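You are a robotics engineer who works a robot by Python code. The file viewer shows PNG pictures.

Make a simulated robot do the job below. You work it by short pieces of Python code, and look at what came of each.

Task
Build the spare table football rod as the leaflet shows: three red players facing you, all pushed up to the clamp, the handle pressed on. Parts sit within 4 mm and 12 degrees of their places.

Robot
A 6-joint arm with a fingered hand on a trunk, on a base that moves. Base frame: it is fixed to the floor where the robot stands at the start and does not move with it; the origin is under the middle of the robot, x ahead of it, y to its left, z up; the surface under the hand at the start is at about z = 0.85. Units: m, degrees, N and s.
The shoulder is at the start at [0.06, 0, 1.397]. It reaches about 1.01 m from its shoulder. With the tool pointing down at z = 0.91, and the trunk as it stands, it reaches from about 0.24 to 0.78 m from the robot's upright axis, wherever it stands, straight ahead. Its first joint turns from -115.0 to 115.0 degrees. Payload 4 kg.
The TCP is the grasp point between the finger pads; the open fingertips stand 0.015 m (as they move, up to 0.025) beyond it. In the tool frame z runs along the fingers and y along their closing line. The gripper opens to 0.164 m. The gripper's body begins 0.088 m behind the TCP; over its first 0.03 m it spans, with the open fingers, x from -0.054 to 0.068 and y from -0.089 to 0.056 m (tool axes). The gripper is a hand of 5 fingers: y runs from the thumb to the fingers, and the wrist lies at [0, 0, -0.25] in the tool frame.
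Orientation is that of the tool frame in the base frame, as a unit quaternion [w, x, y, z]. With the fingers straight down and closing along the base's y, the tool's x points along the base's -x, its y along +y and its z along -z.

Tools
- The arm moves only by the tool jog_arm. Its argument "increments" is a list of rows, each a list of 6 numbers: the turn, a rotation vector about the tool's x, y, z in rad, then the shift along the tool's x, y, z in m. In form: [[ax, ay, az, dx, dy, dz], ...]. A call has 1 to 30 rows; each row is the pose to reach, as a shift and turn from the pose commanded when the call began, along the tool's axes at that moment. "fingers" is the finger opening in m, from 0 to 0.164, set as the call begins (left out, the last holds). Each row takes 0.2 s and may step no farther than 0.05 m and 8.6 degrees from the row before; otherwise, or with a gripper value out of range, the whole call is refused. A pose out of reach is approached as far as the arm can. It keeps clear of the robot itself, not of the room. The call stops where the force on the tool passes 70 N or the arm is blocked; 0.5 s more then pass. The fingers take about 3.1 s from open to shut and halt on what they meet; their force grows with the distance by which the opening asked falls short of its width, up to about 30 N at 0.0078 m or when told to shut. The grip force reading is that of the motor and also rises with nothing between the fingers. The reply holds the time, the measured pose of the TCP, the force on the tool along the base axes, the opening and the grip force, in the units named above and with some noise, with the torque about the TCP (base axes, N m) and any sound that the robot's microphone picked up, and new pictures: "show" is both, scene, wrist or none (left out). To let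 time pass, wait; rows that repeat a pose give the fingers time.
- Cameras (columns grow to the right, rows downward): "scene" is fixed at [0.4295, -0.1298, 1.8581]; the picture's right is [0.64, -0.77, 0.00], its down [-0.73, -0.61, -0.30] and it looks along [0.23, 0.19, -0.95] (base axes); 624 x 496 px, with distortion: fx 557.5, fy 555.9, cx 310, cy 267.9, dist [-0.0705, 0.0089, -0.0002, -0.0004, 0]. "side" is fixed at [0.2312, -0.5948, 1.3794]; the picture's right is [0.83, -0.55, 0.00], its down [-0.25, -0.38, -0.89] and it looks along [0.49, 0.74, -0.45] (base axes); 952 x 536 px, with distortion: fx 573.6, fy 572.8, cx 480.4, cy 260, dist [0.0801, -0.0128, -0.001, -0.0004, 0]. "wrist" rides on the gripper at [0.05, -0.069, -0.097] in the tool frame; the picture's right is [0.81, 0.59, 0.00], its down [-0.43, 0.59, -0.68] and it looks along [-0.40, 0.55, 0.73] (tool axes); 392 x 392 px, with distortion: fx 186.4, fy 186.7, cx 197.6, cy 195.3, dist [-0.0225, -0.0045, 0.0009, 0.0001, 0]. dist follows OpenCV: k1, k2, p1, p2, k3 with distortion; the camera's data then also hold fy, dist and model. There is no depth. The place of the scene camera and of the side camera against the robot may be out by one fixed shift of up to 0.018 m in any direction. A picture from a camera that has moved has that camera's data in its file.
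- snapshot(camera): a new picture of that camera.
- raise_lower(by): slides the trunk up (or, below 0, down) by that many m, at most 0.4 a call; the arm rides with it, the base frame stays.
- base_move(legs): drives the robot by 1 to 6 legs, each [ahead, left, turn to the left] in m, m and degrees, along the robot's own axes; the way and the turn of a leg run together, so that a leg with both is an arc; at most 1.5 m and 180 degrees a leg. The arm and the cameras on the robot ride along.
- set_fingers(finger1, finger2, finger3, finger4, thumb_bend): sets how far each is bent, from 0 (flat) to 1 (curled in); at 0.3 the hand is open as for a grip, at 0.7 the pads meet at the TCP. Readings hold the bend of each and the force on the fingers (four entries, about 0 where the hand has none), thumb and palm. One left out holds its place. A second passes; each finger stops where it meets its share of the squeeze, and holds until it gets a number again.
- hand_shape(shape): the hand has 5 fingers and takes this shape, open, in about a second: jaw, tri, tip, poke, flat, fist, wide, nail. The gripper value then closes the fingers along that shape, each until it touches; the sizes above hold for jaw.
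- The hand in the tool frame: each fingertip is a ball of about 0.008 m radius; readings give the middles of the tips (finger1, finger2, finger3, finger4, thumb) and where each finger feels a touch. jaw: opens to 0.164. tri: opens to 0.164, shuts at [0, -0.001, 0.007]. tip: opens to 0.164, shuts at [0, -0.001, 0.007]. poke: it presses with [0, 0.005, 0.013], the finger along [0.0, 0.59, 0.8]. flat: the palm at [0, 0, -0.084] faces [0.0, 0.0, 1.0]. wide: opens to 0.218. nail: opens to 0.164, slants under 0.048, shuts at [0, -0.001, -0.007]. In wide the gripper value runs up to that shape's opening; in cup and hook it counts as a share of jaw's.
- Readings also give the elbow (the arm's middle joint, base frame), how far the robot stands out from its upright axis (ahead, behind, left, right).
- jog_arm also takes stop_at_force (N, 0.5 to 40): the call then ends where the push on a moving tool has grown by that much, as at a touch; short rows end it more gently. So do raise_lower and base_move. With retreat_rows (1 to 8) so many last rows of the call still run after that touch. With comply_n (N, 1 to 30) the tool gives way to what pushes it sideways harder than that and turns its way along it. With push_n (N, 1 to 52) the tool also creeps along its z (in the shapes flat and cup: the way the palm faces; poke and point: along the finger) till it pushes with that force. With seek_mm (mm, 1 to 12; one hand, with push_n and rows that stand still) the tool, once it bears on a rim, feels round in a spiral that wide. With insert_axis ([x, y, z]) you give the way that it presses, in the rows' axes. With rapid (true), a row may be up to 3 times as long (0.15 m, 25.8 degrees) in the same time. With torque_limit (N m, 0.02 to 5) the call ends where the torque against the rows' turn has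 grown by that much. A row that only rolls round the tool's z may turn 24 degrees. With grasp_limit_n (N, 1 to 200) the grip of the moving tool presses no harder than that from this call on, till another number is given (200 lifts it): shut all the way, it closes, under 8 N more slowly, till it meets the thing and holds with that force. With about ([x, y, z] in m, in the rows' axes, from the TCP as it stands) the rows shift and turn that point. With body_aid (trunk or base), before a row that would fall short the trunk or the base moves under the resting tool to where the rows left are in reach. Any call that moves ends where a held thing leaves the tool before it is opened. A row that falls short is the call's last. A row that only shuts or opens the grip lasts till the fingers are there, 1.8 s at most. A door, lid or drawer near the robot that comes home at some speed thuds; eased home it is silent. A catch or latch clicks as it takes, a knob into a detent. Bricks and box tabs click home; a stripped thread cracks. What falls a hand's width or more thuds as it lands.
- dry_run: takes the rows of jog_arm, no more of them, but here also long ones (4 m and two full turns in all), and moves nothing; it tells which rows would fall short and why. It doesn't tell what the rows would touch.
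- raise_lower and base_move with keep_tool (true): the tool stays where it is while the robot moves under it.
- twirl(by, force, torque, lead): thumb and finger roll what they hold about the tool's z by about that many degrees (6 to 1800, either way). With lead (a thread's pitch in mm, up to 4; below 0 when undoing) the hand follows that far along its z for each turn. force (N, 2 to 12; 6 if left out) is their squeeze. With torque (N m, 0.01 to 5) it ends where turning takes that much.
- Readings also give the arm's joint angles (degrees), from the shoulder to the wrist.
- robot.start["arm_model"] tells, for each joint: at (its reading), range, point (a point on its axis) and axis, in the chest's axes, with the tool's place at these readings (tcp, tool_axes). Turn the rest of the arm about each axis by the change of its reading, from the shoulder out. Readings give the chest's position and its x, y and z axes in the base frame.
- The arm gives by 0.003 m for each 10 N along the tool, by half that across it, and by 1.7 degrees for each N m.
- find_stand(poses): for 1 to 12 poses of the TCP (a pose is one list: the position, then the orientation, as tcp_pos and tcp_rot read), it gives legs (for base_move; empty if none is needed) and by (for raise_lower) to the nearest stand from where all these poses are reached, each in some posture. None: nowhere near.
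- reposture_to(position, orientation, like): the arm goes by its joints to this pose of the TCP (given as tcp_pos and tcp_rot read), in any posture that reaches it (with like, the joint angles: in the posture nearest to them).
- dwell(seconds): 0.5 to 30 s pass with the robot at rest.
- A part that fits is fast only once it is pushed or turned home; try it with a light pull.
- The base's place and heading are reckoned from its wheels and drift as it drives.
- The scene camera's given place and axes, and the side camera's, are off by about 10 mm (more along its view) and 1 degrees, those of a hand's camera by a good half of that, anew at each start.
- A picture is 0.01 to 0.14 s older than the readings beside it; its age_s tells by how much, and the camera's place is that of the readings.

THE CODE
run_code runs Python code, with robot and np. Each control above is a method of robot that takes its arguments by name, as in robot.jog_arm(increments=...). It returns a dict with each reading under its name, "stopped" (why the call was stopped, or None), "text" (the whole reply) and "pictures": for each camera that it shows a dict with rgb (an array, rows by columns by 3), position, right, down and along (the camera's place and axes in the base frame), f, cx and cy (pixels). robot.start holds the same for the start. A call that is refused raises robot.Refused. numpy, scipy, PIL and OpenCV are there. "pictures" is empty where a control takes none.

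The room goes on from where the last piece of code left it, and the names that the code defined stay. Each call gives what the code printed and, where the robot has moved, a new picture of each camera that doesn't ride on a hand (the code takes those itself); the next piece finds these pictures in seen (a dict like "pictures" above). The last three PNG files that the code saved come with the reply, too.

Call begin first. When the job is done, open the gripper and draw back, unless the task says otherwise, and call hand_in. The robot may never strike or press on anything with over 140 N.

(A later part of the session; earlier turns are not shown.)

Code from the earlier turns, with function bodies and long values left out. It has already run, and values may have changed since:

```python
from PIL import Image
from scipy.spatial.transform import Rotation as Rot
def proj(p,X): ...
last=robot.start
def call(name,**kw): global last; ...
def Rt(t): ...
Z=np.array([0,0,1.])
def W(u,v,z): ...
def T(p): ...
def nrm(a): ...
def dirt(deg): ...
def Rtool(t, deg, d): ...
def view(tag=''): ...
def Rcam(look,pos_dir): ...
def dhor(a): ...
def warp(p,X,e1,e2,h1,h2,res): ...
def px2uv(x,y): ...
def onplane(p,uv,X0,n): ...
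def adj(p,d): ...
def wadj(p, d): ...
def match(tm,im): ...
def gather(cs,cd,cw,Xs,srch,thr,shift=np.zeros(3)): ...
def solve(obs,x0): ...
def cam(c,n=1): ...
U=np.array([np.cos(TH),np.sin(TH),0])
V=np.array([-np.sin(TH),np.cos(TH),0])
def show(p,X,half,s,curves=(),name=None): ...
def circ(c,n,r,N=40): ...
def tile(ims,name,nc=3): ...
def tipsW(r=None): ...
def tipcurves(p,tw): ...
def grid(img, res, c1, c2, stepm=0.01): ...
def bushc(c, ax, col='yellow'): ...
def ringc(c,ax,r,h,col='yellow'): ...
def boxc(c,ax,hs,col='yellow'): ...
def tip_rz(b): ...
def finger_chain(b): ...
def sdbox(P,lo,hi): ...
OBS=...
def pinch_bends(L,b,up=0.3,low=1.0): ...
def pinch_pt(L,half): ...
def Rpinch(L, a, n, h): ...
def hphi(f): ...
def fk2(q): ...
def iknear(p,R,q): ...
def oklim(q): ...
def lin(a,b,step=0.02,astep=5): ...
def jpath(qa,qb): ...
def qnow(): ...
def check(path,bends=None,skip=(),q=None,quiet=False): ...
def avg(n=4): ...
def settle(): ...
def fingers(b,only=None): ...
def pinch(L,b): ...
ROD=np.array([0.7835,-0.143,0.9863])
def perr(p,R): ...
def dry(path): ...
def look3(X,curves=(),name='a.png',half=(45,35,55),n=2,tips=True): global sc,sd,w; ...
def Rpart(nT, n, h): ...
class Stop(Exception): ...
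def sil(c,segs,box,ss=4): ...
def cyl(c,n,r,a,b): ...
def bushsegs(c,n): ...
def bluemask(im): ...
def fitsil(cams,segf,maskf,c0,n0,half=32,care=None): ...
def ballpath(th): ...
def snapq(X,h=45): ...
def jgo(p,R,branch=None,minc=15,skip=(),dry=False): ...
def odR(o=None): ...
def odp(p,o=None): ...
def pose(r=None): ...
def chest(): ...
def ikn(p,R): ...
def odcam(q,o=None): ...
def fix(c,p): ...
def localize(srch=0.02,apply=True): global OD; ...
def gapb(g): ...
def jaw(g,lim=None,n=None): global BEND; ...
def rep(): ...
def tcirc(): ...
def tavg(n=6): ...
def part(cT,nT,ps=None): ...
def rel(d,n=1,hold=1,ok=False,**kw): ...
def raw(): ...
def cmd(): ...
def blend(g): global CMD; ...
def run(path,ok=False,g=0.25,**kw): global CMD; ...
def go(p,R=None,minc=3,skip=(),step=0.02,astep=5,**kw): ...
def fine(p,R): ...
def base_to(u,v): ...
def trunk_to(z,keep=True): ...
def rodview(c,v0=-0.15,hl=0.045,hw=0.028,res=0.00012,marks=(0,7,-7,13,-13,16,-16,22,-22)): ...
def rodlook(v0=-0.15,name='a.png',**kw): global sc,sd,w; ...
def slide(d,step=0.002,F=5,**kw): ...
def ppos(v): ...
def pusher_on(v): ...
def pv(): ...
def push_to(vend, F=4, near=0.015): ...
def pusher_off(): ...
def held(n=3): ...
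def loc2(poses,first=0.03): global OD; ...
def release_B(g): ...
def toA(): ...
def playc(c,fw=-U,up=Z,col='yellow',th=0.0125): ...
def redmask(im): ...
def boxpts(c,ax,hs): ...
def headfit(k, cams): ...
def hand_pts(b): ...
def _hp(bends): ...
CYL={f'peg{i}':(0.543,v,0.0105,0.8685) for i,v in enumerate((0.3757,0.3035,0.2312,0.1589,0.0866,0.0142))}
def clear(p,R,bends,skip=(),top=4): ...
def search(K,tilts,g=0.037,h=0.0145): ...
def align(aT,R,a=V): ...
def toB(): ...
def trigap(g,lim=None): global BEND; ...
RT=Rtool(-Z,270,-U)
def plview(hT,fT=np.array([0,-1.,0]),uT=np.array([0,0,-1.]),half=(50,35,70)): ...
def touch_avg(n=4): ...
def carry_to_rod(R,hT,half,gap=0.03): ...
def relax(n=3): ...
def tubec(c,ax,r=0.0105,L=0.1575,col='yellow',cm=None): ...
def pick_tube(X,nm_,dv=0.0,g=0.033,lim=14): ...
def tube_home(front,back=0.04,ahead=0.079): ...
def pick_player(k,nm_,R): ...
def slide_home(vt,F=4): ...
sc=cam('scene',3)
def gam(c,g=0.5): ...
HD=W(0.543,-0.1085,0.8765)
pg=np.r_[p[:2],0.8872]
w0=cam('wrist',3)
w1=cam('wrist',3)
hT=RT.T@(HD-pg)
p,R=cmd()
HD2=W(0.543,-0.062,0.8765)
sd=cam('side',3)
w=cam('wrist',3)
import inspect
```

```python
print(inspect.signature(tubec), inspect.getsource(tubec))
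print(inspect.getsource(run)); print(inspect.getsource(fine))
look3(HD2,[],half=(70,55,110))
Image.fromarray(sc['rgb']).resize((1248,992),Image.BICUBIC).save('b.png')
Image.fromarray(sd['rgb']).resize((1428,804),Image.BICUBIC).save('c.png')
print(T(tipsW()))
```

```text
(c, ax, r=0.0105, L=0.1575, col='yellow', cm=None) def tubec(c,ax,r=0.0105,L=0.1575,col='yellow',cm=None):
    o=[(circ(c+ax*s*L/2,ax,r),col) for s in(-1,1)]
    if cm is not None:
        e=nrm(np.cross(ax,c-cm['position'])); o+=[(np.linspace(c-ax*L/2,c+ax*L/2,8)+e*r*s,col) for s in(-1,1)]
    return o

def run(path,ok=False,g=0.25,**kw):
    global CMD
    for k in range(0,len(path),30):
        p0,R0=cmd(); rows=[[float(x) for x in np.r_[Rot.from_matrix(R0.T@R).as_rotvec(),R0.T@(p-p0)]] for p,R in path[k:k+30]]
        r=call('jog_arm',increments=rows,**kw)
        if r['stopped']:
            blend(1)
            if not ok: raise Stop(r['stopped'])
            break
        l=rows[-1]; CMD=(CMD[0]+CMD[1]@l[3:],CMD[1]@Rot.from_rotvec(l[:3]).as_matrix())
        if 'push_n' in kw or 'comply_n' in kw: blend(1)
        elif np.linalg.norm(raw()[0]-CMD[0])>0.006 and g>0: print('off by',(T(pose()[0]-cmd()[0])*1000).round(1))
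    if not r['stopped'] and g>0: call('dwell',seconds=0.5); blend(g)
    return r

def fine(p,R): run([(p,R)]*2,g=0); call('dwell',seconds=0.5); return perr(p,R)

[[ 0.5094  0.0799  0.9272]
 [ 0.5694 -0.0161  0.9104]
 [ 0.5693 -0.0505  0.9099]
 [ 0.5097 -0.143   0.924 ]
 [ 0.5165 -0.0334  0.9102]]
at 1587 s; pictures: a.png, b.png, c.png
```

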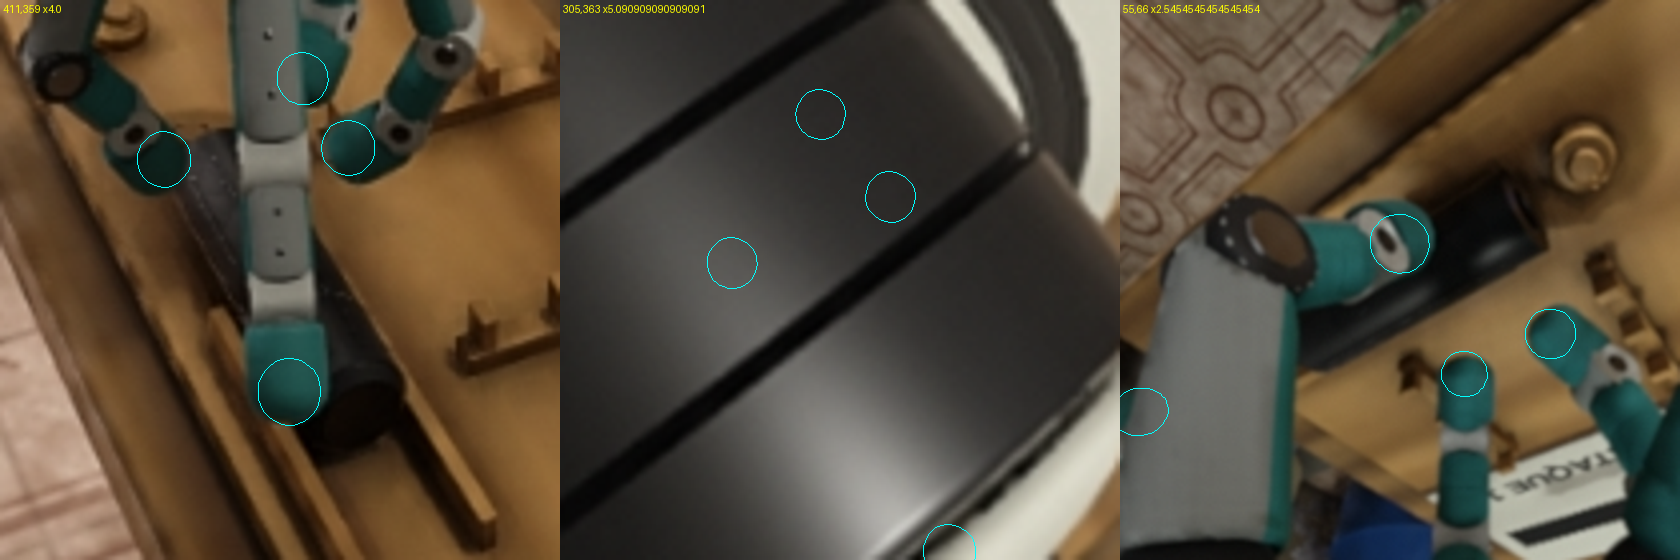

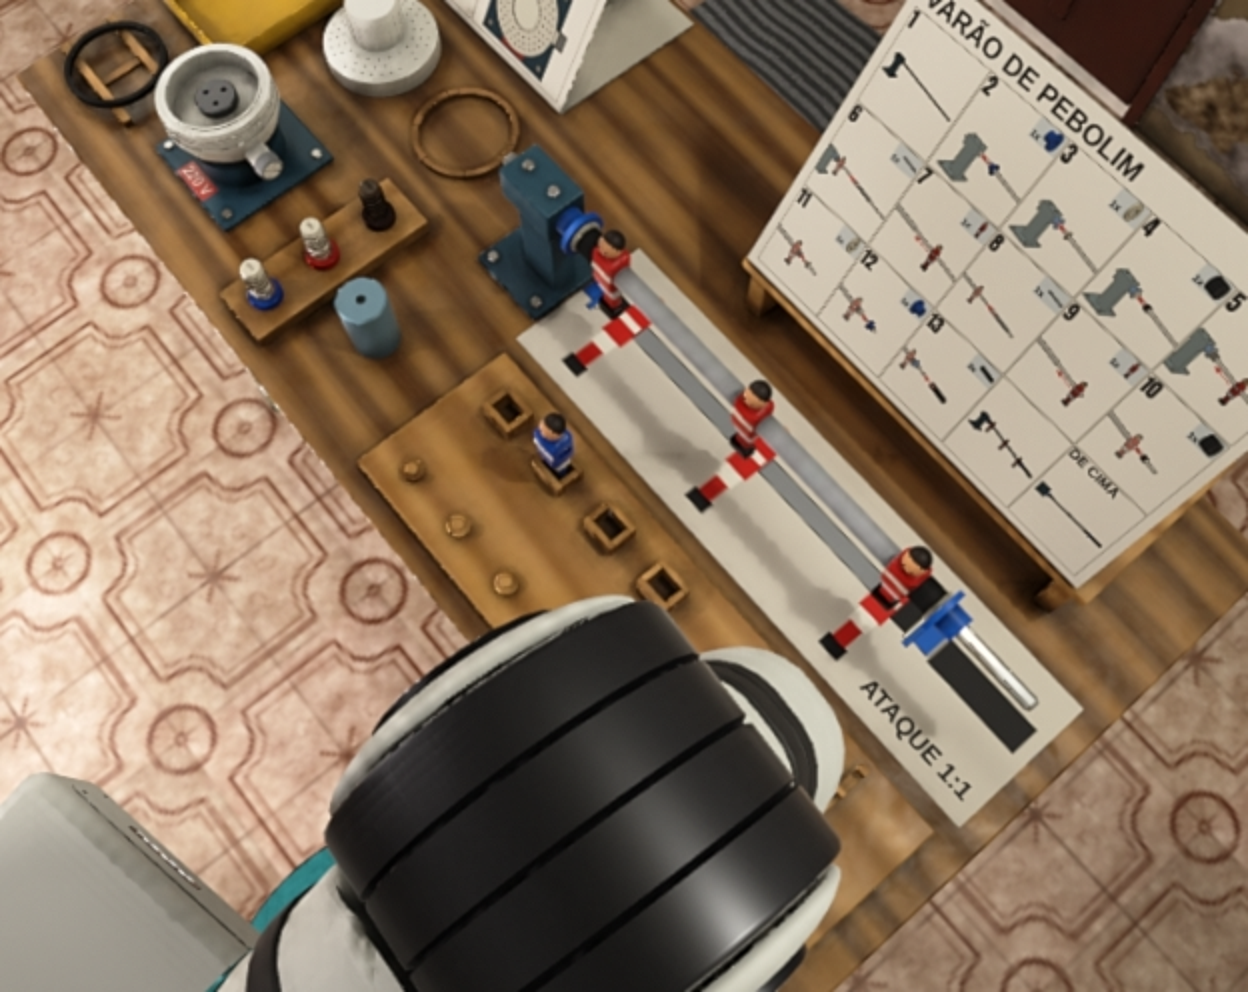

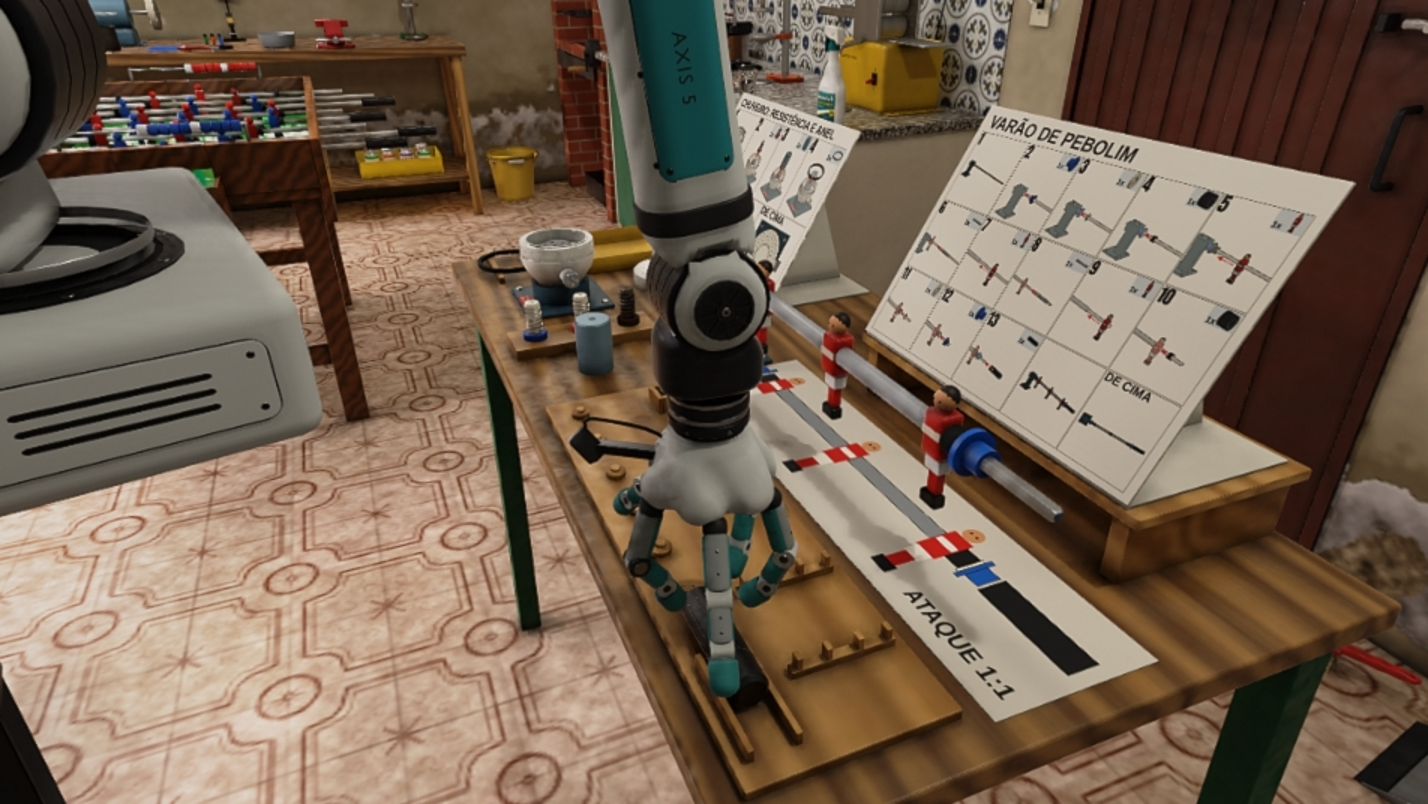

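```python
r=go(W(0.5455,-0.033,0.8825),RT,minc=-9,step=0.003,stop_at_force=3,ok=True)
call('dwell',seconds=0.5); print(T(pose()[0]),T(last['mean force']).round(1),last['finger forces']); print(T(tipsW()))
look3(HD2,[],half=(70,55,110))
```

```text
[ 0.5458 -0.0329  0.8819] [ 0.   0.4 -0.1] [0.0, 0.0, 0.0, 0.1, 0.1, 0.0]
[[ 0.5095  0.0799  0.8929]
 [ 0.5695 -0.0161  0.8761]
 [ 0.5694 -0.0505  0.8756]
 [ 0.5098 -0.1429  0.8897]
 [ 0.5166 -0.0334  0.8759]]
at 1591 s; pictures: scene, side, a.png
```

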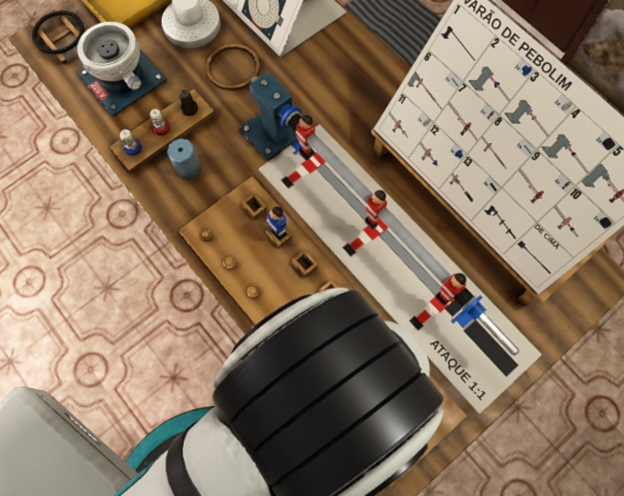

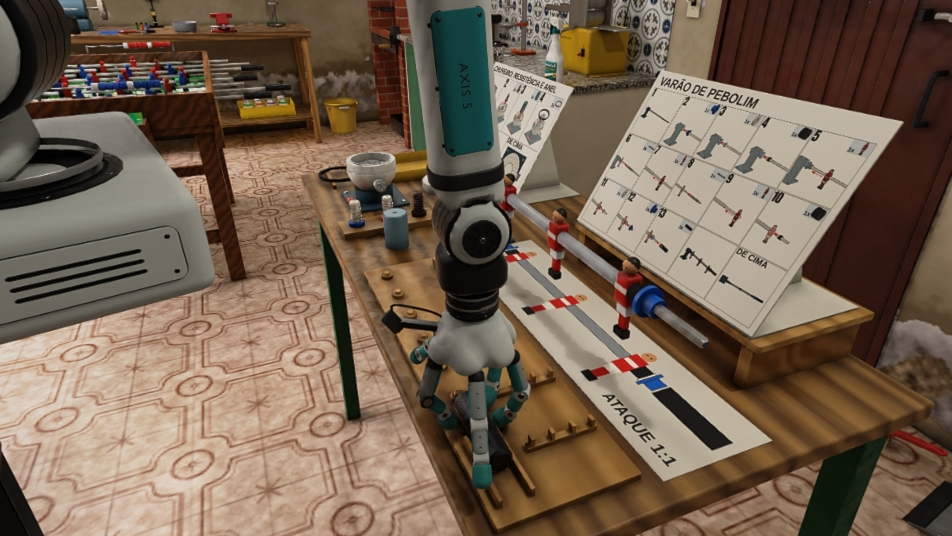

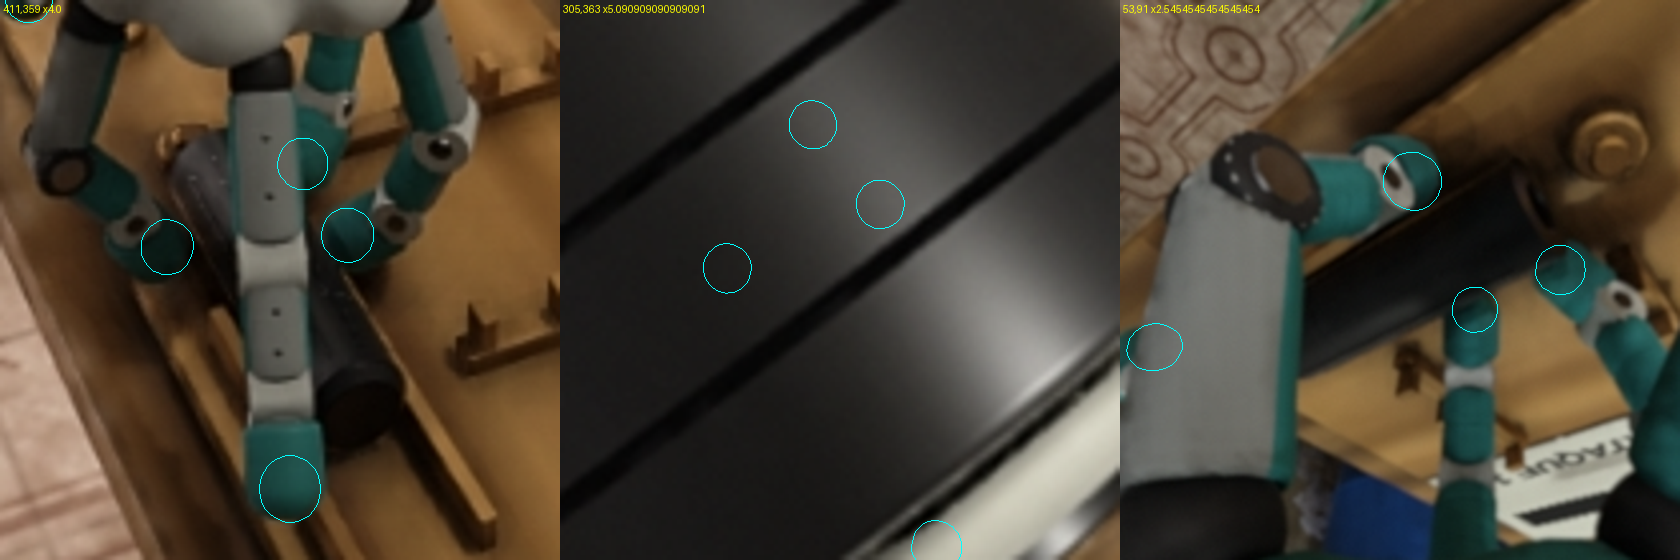

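```python
trigap(0.015,lim=14)
call('dwell',seconds=0.5); print(T(pose()[0]),T(last['mean force']).round(1),last['finger forces'],last['bend']); print(T(tipsW())); print(last['touch']); print(last['fingertips'])
look3(HD2,[],half=(70,55,110))
```

```text
[ 0.5459 -0.0329  0.8818] [-0.3 -0.3  0.1] [0.1, 7.8, 7.1, 0.0, 14.9, 0.1] [0.26, 0.63, 0.63, 0.19, 0.62]
[[ 0.5173  0.0568  0.8771]
 [ 0.5644 -0.0201  0.8766]
 [ 0.5654 -0.0458  0.877 ]
 [ 0.5143 -0.1285  0.8805]
 [ 0.5223 -0.0334  0.8757]]
[None, [0.0126, 0.0132, 0.0032], [-0.0135, 0.0128, 0.0047], None, [0.0, -0.019, 0.0059]]
[[0.0897, -0.0286, 0.0049], [0.0128, 0.0184, 0.0053], [-0.0129, 0.0194, 0.0048], [-0.0956, -0.0316, 0.0009], [-0.0005, -0.0237, 0.006]]
at 1595 s; pictures: scene, side, a.png
```

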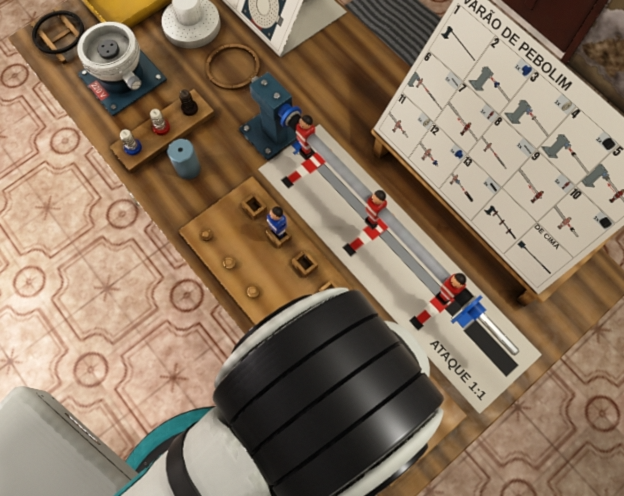

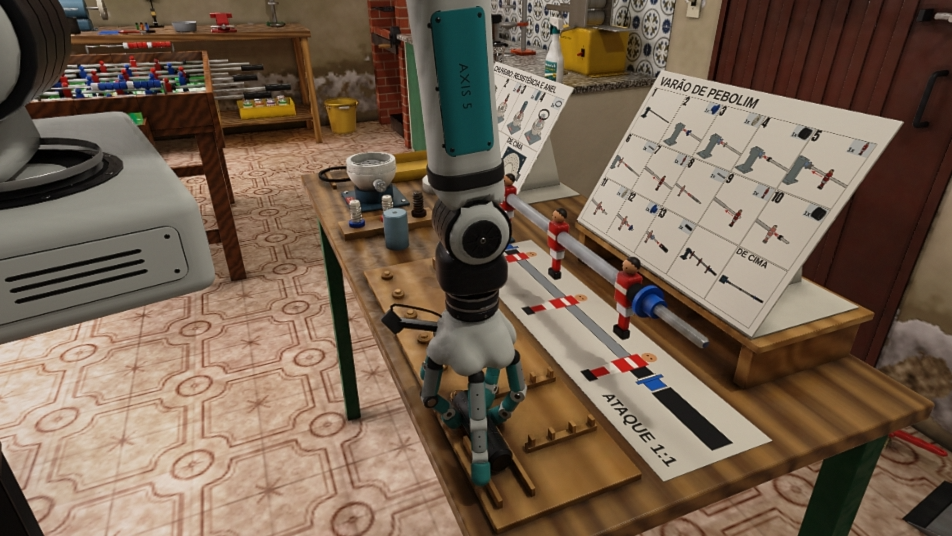

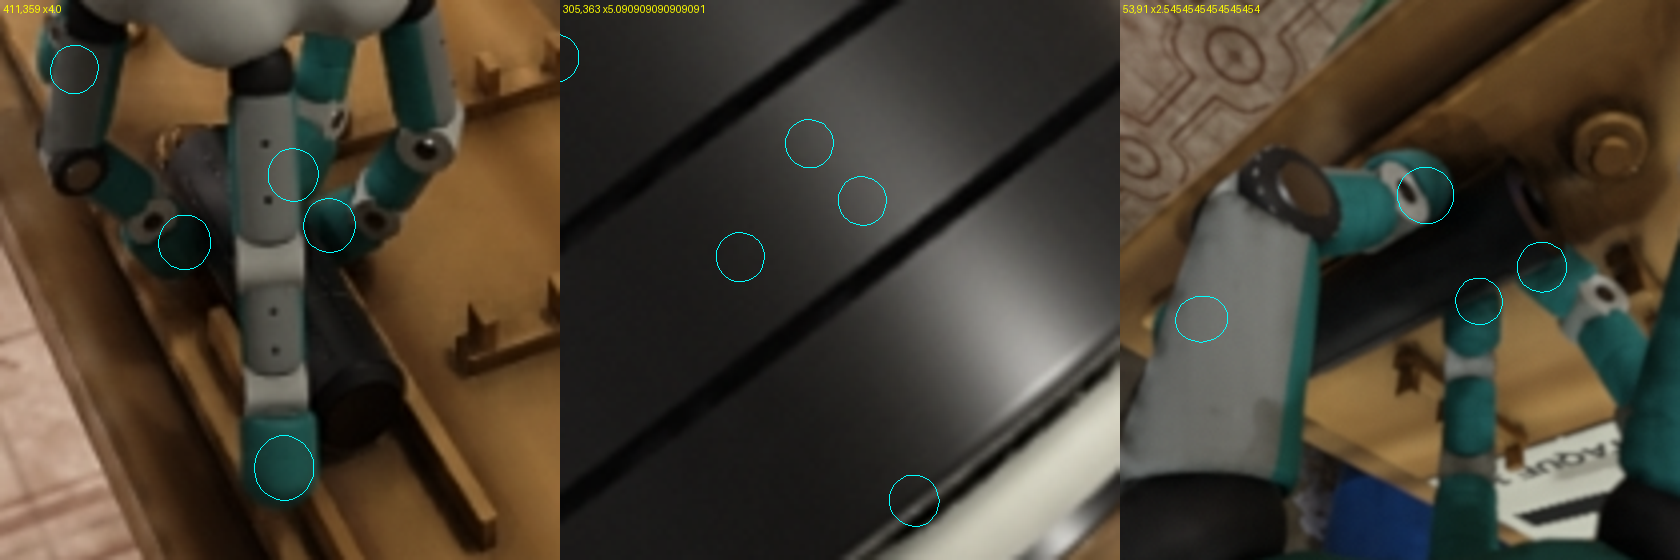

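```python
p,R=cmd()
go(p+Z*0.006,R,minc=-12,step=0.002); held(); print(touch_avg(3).round(4),last['finger forces'],T(last['mean force']).round(1))
go(p+Z*0.028,R,minc=-12,step=0.004); held(); print(touch_avg(4).round(4),last['finger forces'],T(last['mean force']).round(1))
call('dwell',seconds=3); print(touch_avg(4).round(4),last['finger forces'])
p,R=pose(); hT=np.array([-0.029,-0.003,0.006]); X=p+R@hT
sd=cam('side',3); w=cam('wrist',3)
tile([show(sd,X,60,6,tubec(X,V,0.016,0.11,cm=sd)),show(w,X,110,3.3,tubec(X,V,0.016,0.11,cm=w))],'a.png')
```

```text
[[ 0.0133  0.0126  0.0052]
 [-0.0143  0.0135  0.0063]
 [-0.0003 -0.019   0.0047]] [0.0, 8.2, 7.1, 0.0, 15.3, 0.0] [-0.1 -0.  -0.8]
[[ 0.0131  0.013   0.005 ]
 [-0.014   0.0128  0.0048]
 [-0.0002 -0.0188  0.0051]] [0.1, 8.1, 7.5, 0.1, 15.8, 0.0] [-0.3 -0.  -0.8]
[[ 0.0132  0.013   0.0048]
 [-0.0144  0.0131  0.0051]
 [ 0.0001 -0.0192  0.0049]] [0.0, 7.4, 8.5, 0.0, 15.8, 0.0]
at 1607 s; pictures: scene, side, a.png
```

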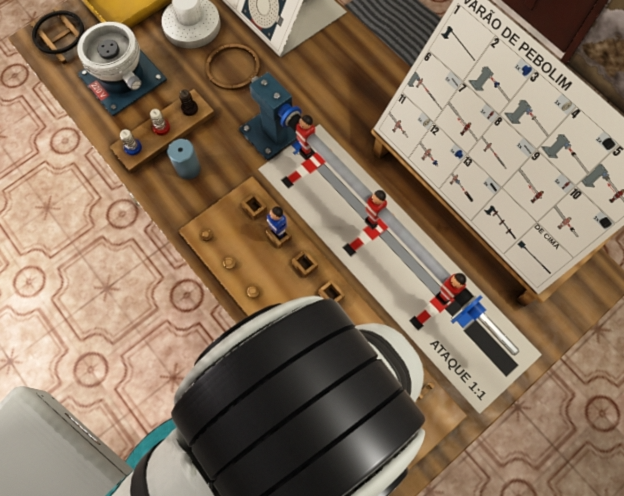

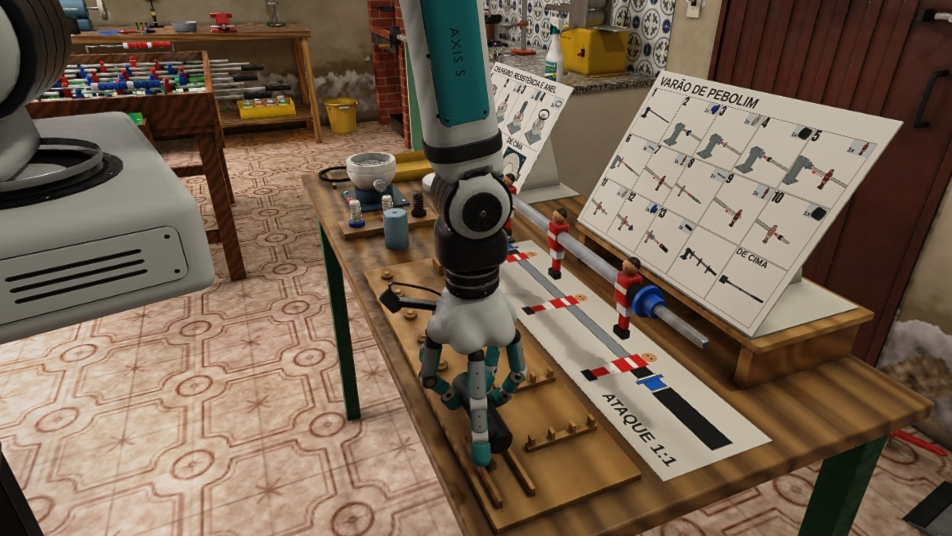

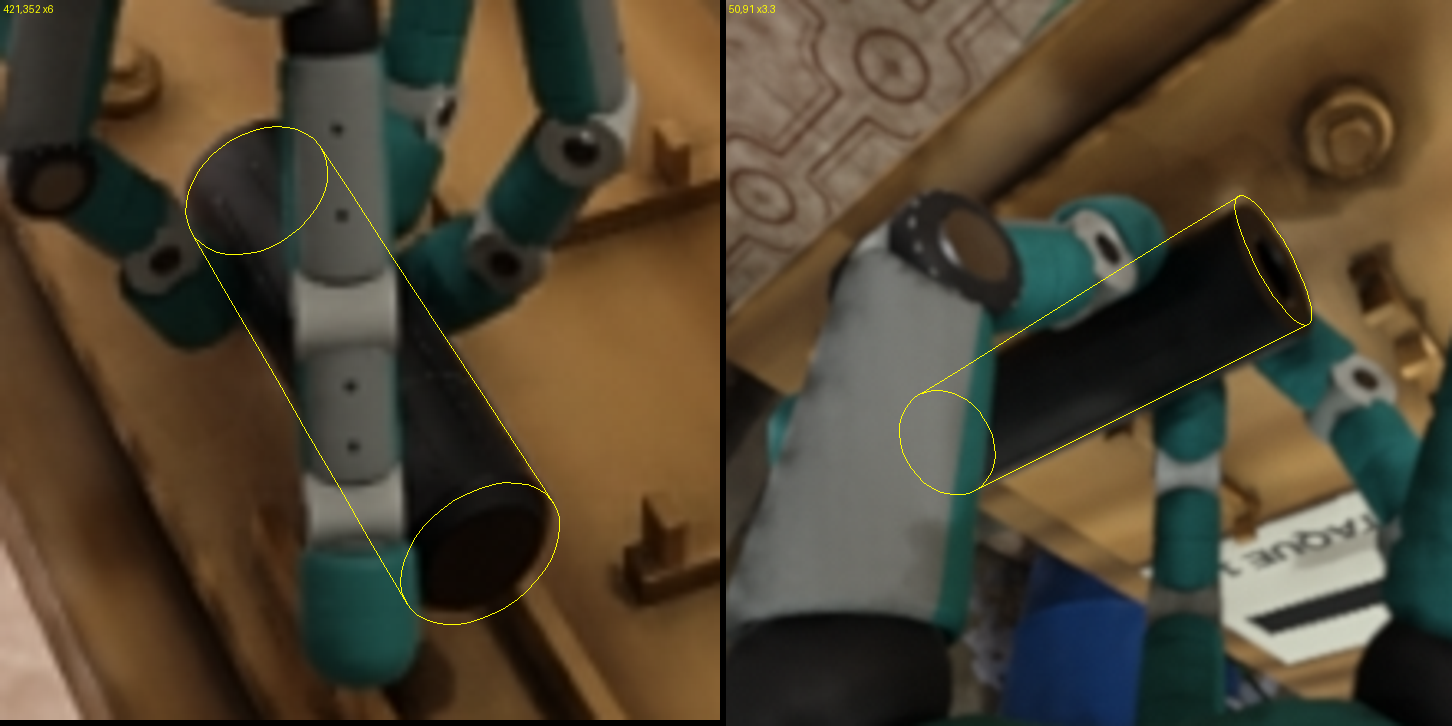

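```python
hT=np.array([0,-0.003,0.005])
carry_to_rod(RT,hT,0.027)
print(touch_avg(4).round(4),last['finger forces'])
print(perr(W(*ROD)-V*0.057-RT@hT,RT))
rodlook(-0.19,hl=0.075,hw=0.035,res=0.00015)
```

```text
jgo 11 [ 31.  42.  84.   0.  54. -19.] ((106.4, 'f2.2'), 'rod')
[[ 0.0131  0.0128  0.0052]
 [-0.0135  0.0133  0.0058]
 [-0.0001 -0.0179  0.0038]] [0.1, 7.5, 7.7, 0.0, 15.1, 0.1]
(array([-0.1,  0. , -1.2]), array([-0.02, -0.16, -0.16]))
at 1618 s; pictures: scene, side, a.png
```

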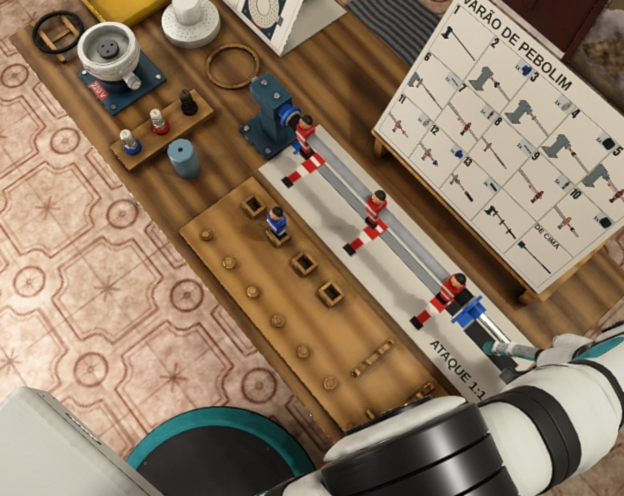

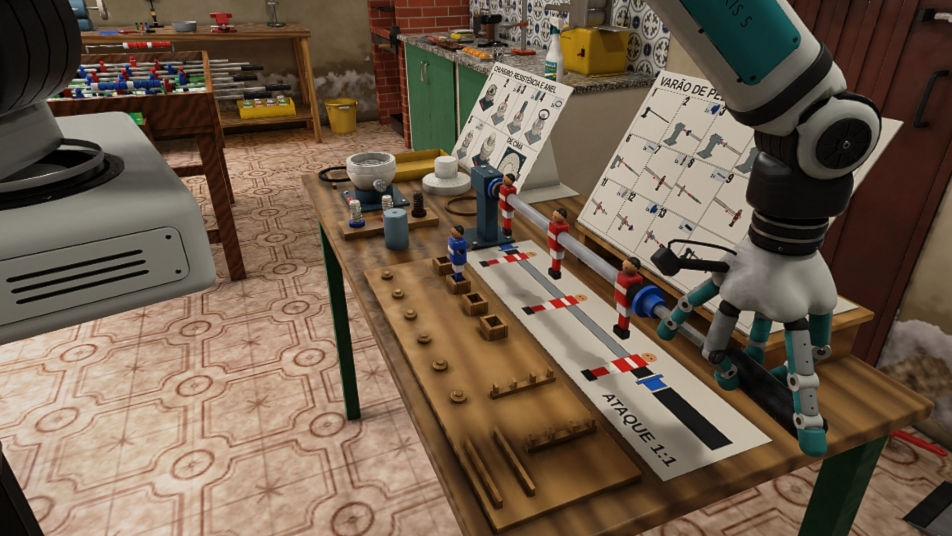

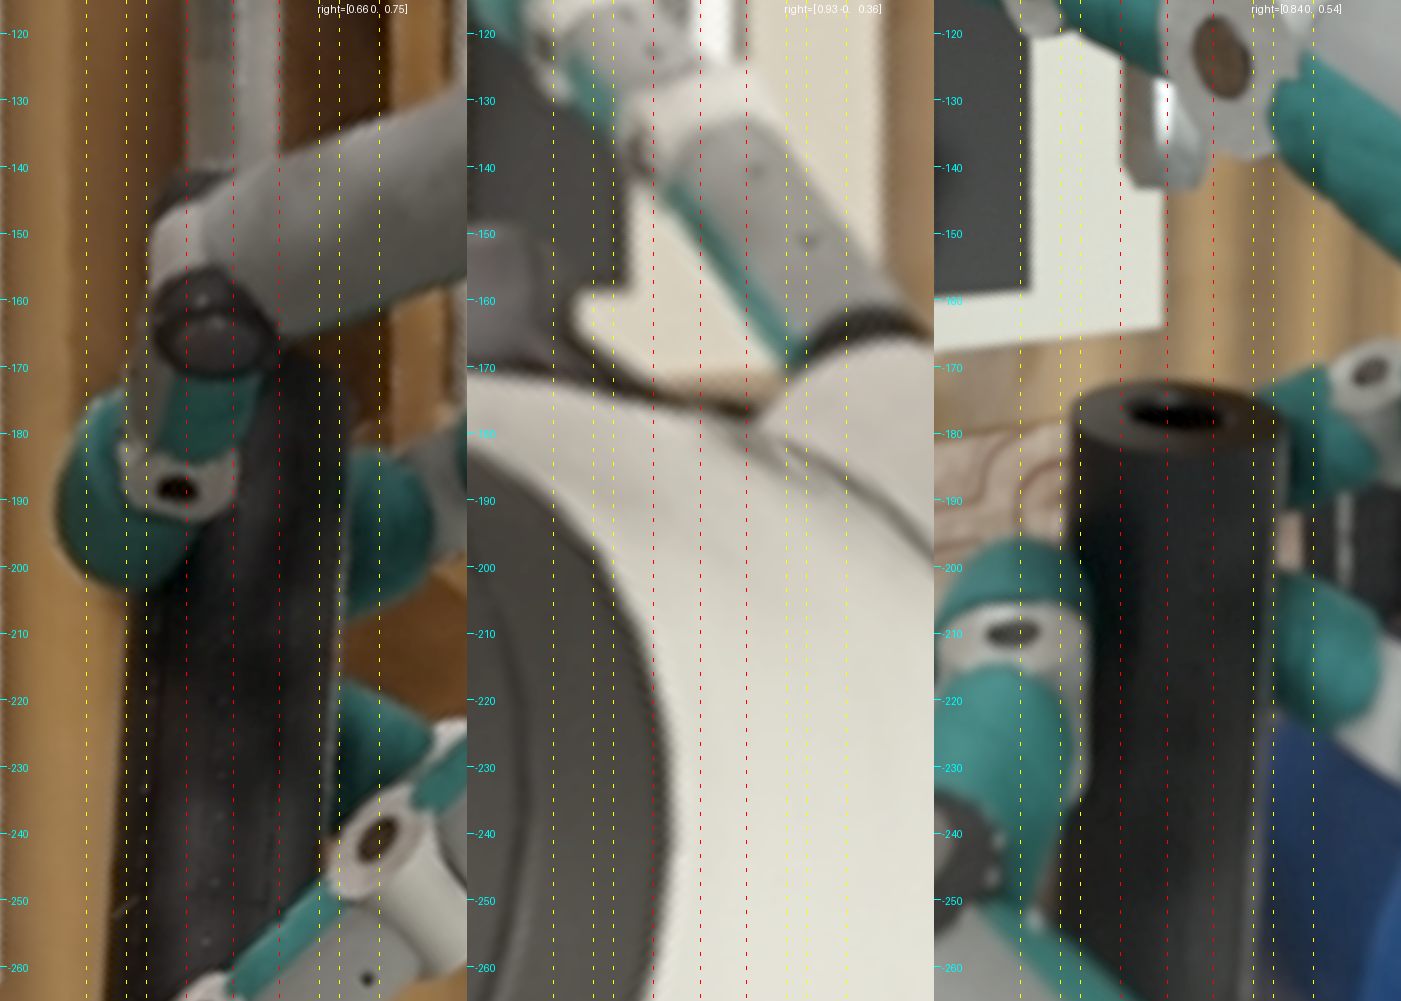

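```python
print(last['fingertips'],last['bend'])
p,R=pose(); X=p+R@np.array([-0.029,-0.003,0.005])
tile([show(sd,X,70,5,tubec(X,V,0.016,0.11,cm=sd)),show(w,X,110,3.3,tubec(X,V,0.016,0.11,cm=w))],'a.png')
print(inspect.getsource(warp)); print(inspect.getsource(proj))
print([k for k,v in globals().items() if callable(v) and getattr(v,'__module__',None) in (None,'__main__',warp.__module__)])
```

```text
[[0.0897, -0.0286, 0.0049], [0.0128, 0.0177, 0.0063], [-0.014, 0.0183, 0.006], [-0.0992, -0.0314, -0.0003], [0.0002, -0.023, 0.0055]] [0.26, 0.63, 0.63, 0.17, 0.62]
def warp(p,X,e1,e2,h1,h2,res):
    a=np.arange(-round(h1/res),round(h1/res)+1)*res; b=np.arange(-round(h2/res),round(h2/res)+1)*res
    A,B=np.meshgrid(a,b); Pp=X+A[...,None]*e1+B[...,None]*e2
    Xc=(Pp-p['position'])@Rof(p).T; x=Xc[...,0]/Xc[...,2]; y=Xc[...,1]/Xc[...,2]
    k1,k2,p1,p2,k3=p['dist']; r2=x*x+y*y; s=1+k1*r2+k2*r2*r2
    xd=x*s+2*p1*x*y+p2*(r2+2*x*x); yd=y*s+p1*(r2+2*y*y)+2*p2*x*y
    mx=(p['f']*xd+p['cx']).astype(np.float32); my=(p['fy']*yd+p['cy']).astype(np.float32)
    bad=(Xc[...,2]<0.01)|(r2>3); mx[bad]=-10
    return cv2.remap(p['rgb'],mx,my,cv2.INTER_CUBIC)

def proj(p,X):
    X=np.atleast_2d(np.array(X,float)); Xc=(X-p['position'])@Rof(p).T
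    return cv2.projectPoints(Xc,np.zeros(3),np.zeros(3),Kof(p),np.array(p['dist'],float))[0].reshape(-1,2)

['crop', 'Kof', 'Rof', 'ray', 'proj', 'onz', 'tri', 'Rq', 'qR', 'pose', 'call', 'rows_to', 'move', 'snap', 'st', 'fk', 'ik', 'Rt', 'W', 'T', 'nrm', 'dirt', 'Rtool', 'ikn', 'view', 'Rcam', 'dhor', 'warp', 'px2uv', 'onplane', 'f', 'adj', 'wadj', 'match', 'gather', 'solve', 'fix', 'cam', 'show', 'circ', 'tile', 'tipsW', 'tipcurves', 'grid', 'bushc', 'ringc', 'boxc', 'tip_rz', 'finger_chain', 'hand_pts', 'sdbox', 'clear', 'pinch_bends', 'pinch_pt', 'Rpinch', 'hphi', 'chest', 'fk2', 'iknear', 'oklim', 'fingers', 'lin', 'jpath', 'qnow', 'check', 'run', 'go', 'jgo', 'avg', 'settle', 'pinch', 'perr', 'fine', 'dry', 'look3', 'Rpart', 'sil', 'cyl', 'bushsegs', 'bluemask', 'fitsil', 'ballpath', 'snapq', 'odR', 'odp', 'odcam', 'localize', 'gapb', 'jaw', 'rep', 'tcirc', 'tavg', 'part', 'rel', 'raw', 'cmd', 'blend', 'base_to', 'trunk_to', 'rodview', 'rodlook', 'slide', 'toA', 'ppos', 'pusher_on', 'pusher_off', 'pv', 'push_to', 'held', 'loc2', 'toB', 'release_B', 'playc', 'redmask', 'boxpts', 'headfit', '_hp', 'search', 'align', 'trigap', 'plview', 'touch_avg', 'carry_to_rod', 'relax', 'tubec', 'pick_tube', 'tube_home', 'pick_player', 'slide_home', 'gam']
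at 1618 s; pictures: a.png
```

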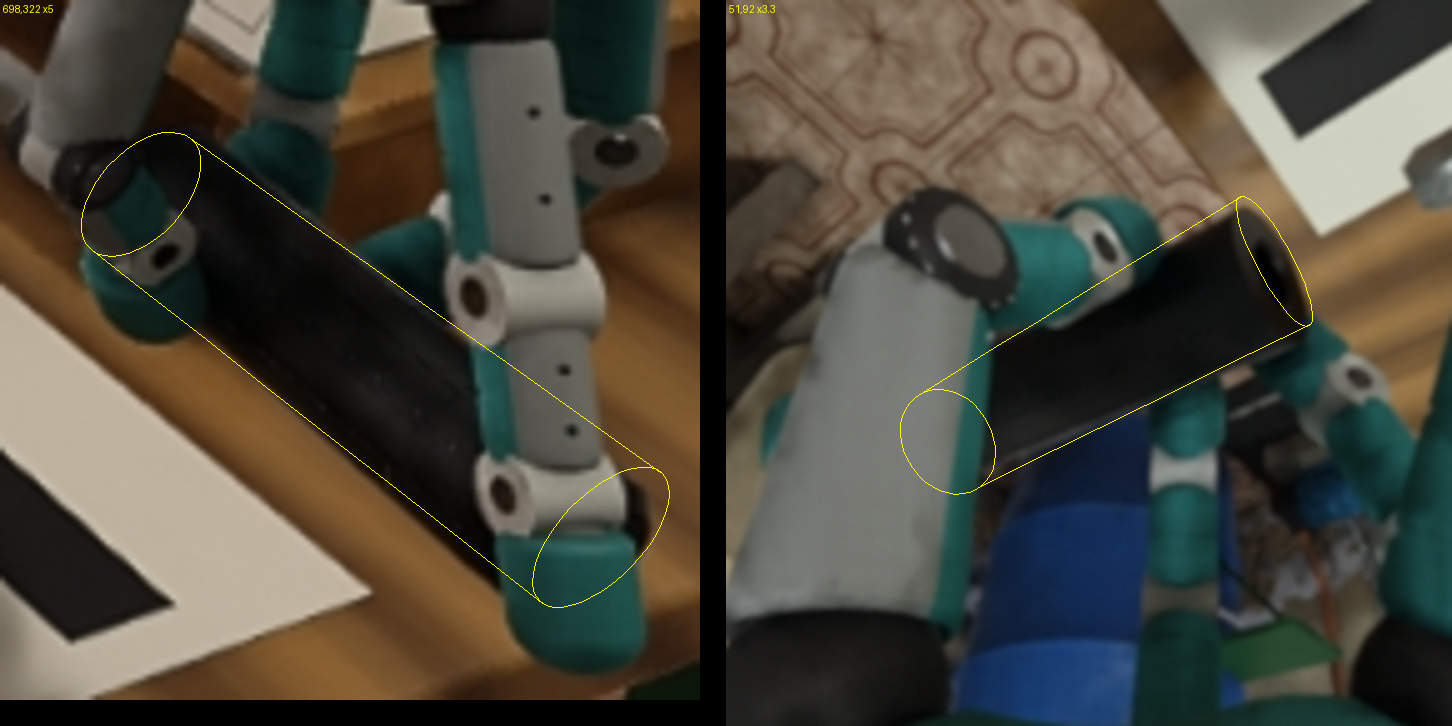

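```python
from scipy.ndimage import gaussian_filter
def edges(c,side,v1,v2,pred,win=2.5,n=10):
    X=W(ROD[0],(v1+v2)/2,ROD[2]); e=nrm(np.cross(V,X-c['position'])); e*=np.sign(e@U+0.5*e[2])
    res=0.0001; im=warp(c,X,e,-V,0.03,abs(v1-v2)/2,res).astype(float); g=gaussian_filter(im**0.8,(8,2,0)); d=np.linalg.norm(np.gradient(g,axis=1),axis=2)
    h,w_=d.shape; xs=(np.arange(w_)-(w_-1)/2)*res*1000; o=[]
    for y in np.linspace(5,h-6,n).astype(int):
        v=(v1+v2)/2-(y-(h-1)/2)*res; m=np.abs(xs-pred(v))<win; x=xs[m][np.argmax(d[y][m])]
        o.append((v,x,W(ROD[0],v,ROD[2])+e*x/1000))
    return o
E=[]
for c,nm,s,v1,v2 in[(sd,'sd',-1,-0.208,-0.272),(sd,'sd',1,-0.184,-0.24),(w,'w',1,-0.183,-0.262),(w,'w',-1,-0.180,-0.194)]:
    o=edges(c,s,v1,v2,lambda v:s*16+2+(v+0.177)*62,n=10 if v1-v2>0.03 else 4); print(nm,s,[(round(v*1000),round(x,1)) for v,x,_ in o]); E+=[(c,s,P) for _,_,P in o]
from scipy.optimize import least_squares
def hres(x,E,prior=True):
    P0=W(ROD[0]+x[0]/1000,-0.177,ROD[2]+x[1]/1000); ax=nrm(V+U*x[2]+Z*x[3]); o=[]
    for c,s,P in E:
        d=nrm(P-c['position']); n=nrm(np.cross(ax,d)); n*=np.sign(n@U+0.5*n[2]); o.append(((P-P0)@n*1000-s*x[4])/0.3)
    return np.array(o)
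s_=least_squares(hres,[0,0,0,0,16],args=(E,),loss='soft_l1'); print(s_.x,np.sqrt(np.diag(np.linalg.inv(s_.jac.T@s_.jac))),np.round(s_.fun*0.3,1))
```

```text
sd -1 [(-208, np.float64(-16.0)), (-216, np.float64(-16.3)), (-222, np.float64(-16.9)), (-229, np.float64(-17.3)), (-236, np.float64(-17.8)), (-244, np.float64(-18.3)), (-250, np.float64(-18.7)), (-258, np.float64(-19.1)), (-264, np.float64(-19.6)), (-271, np.float64(-20.2))]
sd 1 [(-184, np.float64(17.1)), (-191, np.float64(16.5)), (-197, np.float64(16.0)), (-203, np.float64(16.9)), (-209, np.float64(15.2)), (-215, np.float64(14.8)), (-221, np.float64(14.2)), (-227, np.float64(15.3)), (-233, np.float64(15.0)), (-240, np.float64(16.6))]
w 1 [(-184, np.float64(18.3)), (-192, np.float64(19.5)), (-201, np.float64(14.7)), (-210, np.float64(14.2)), (-218, np.float64(13.5)), (-227, np.float64(13.0)), (-236, np.float64(12.5)), (-244, np.float64(14.3)), (-253, np.float64(13.9)), (-262, np.float64(10.8))]
w -1 [(-180, np.float64(-14.7)), (-185, np.float64(-14.8)), (-189, np.float64(-15.2)), (-194, np.float64(-15.5))]
[ 2.9046 -0.5217  0.2802 -0.1883 15.6224] [0.9853 1.1179 0.0447 0.045  0.1083] [ 0.   0.1 -0.   0.  -0.  -0.1 -0.   0.  -0.  -0.2  0.3 -0.1 -0.3  0.8 -0.6 -0.8 -1.1  0.2  0.2  2.   1.1  2.9 -0.9 -0.7 -0.7 -0.5 -0.3  1.9  2.2  0.2 -0.6
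 -0.1  0.2  0.5]
at 1618 s; pictures: none, as the robot has not moved
```

```python
def leftline(c,v1,v2,x0,sl):
    o=edges(c,-1,v1,v2,lambda v:x0+(v+0.177)*sl); a=np.polyfit([v+0.177 for v,_,_ in o],[x for _,x,_ in o],1); return a.round(1),np.std([x-np.polyval(a,v+0.177) for v,x,_ in o]).round(2)
print(leftline(sd,-0.208,-0.272,-14,62))
call('dwell',seconds=2); sd=cam('side',2); print(leftline(sd,-0.208,-0.272,-14,62),last['finger forces'],last['fingertips'])
```

```text
(array([ 66.3, -13.8]), np.float64(0.06))
(array([ 61.6, -14.2]), np.float64(0.04)) [0.1, 7.3, 7.7, 0.0, 14.7, 0.1] [[0.0897, -0.0286, 0.0049], [0.0128, 0.0177, 0.0063], [-0.014, 0.0183, 0.006], [-0.0992, -0.0314, -0.0003], [0.0002, -0.023, 0.0055]]
at 1620 s; pictures: scene, side
```

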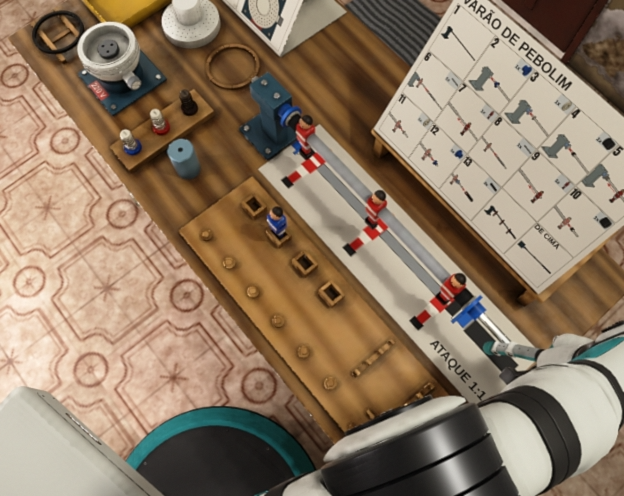

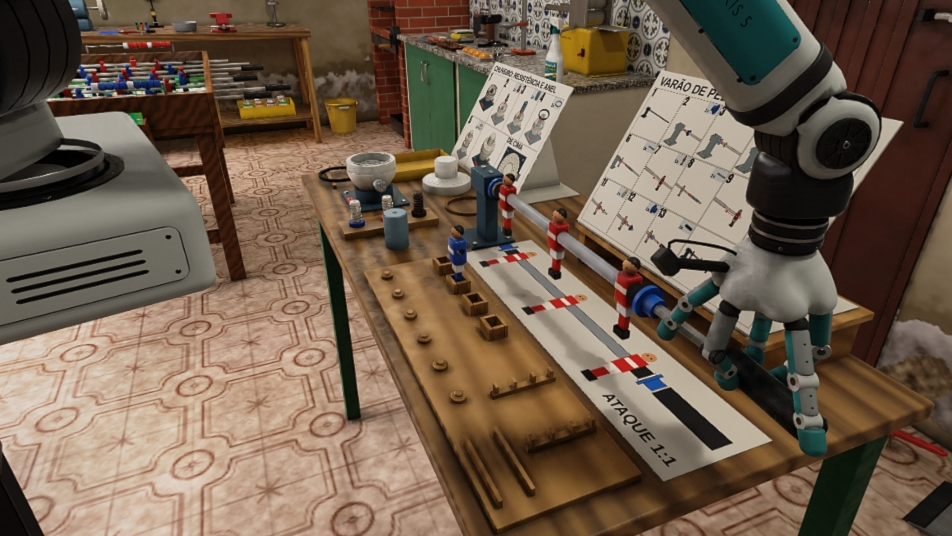

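```python
p,R=pose()
Fw=W(ROD[0]+0.0002,-0.177,ROD[2]+0.0022); hF=R.T@(Fw-p); axT=R.T@nrm(V+0.01*U+0.08*Z); print(hF,axT)
def Rfor(axT,roll=0):
    a=RT@axT; k=np.cross(a,V); R=Rot.from_rotvec(nrm(k)*np.arcsin(np.linalg.norm(k))).as_matrix()@RT
    return Rot.from_rotvec(V*np.radians(roll)).as_matrix()@R
for s in(25,-25): print(s,T(Rfor(axT,s)[:,2]))
def hpose(v,roll=0,du=0,dz=0):
    R=Rfor(axT,roll); return W(ROD[0]+du,v,ROD[2]+dz)-R@hF,R
for s in(0,25,-25):
    print(s,check(lin(cmd(),hpose(-0.177,s),0.01,3),quiet=True))
```

```text
[ 0.024  -0.0028  0.0016] [ 0.9968  0.0074 -0.0795]
25 [-0.421  -0.0795 -0.9036]
-25 [ 0.4215 -0.0795 -0.9033]
0 (True, 9.8, array([ 27.8783,  55.5267,   0.    ,  79.6367,  -6.3539,  43.7754, -11.3721]))
25 (False, 9.8, array([ 25.6414,  77.6373,   0.    ,  40.1862, -10.0479,  85.6726, -11.848 ]))
-25 (True, 9.3, array([ 31.0103,  46.6501,   0.    , 102.6493,  31.7317,   6.4717, -48.8503]))
at 1620 s; pictures: none, as the robot has not moved
```

```python
go(*hpose(-0.177,0),step=0.005,astep=1); held(); print(perr(*hpose(-0.177,0)))
rodlook(-0.21,'a.png',hl=0.075,hw=0.035,res=0.00015); print(leftline(sd,-0.210,-0.270,-16,0)); 
go(*hpose(-0.177,-18),step=0.005,astep=1.5); held(); print(perr(*hpose(-0.177,-18)))
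rodlook(-0.21,'b.png',hl=0.075,hw=0.035,res=0.00015); print(leftline(sd,-0.225,-0.265,-16,0)); print(last['finger forces'],last['fingertips'])
```

```text
(array([-0.4, -0.6, -0.9]), array([0.06, 0.35, 0.05]))
(array([ -8.9, -15.6]), np.float64(0.04))
(array([-0.5,  1.2,  0.9]), array([ 0.2 ,  0.46, -0.13]))
(array([-17.7, -16.1]), np.float64(0.41))
[0.0, 7.4, 7.7, 0.0, 15.0, 0.0] [[0.0897, -0.0286, 0.0049], [0.0128, 0.0177, 0.0063], [-0.014, 0.0183, 0.006], [-0.0992, -0.0314, -0.0003], [0.0002, -0.023, 0.0055]]
at 1626 s; pictures: scene, side, a.png, b.png
```

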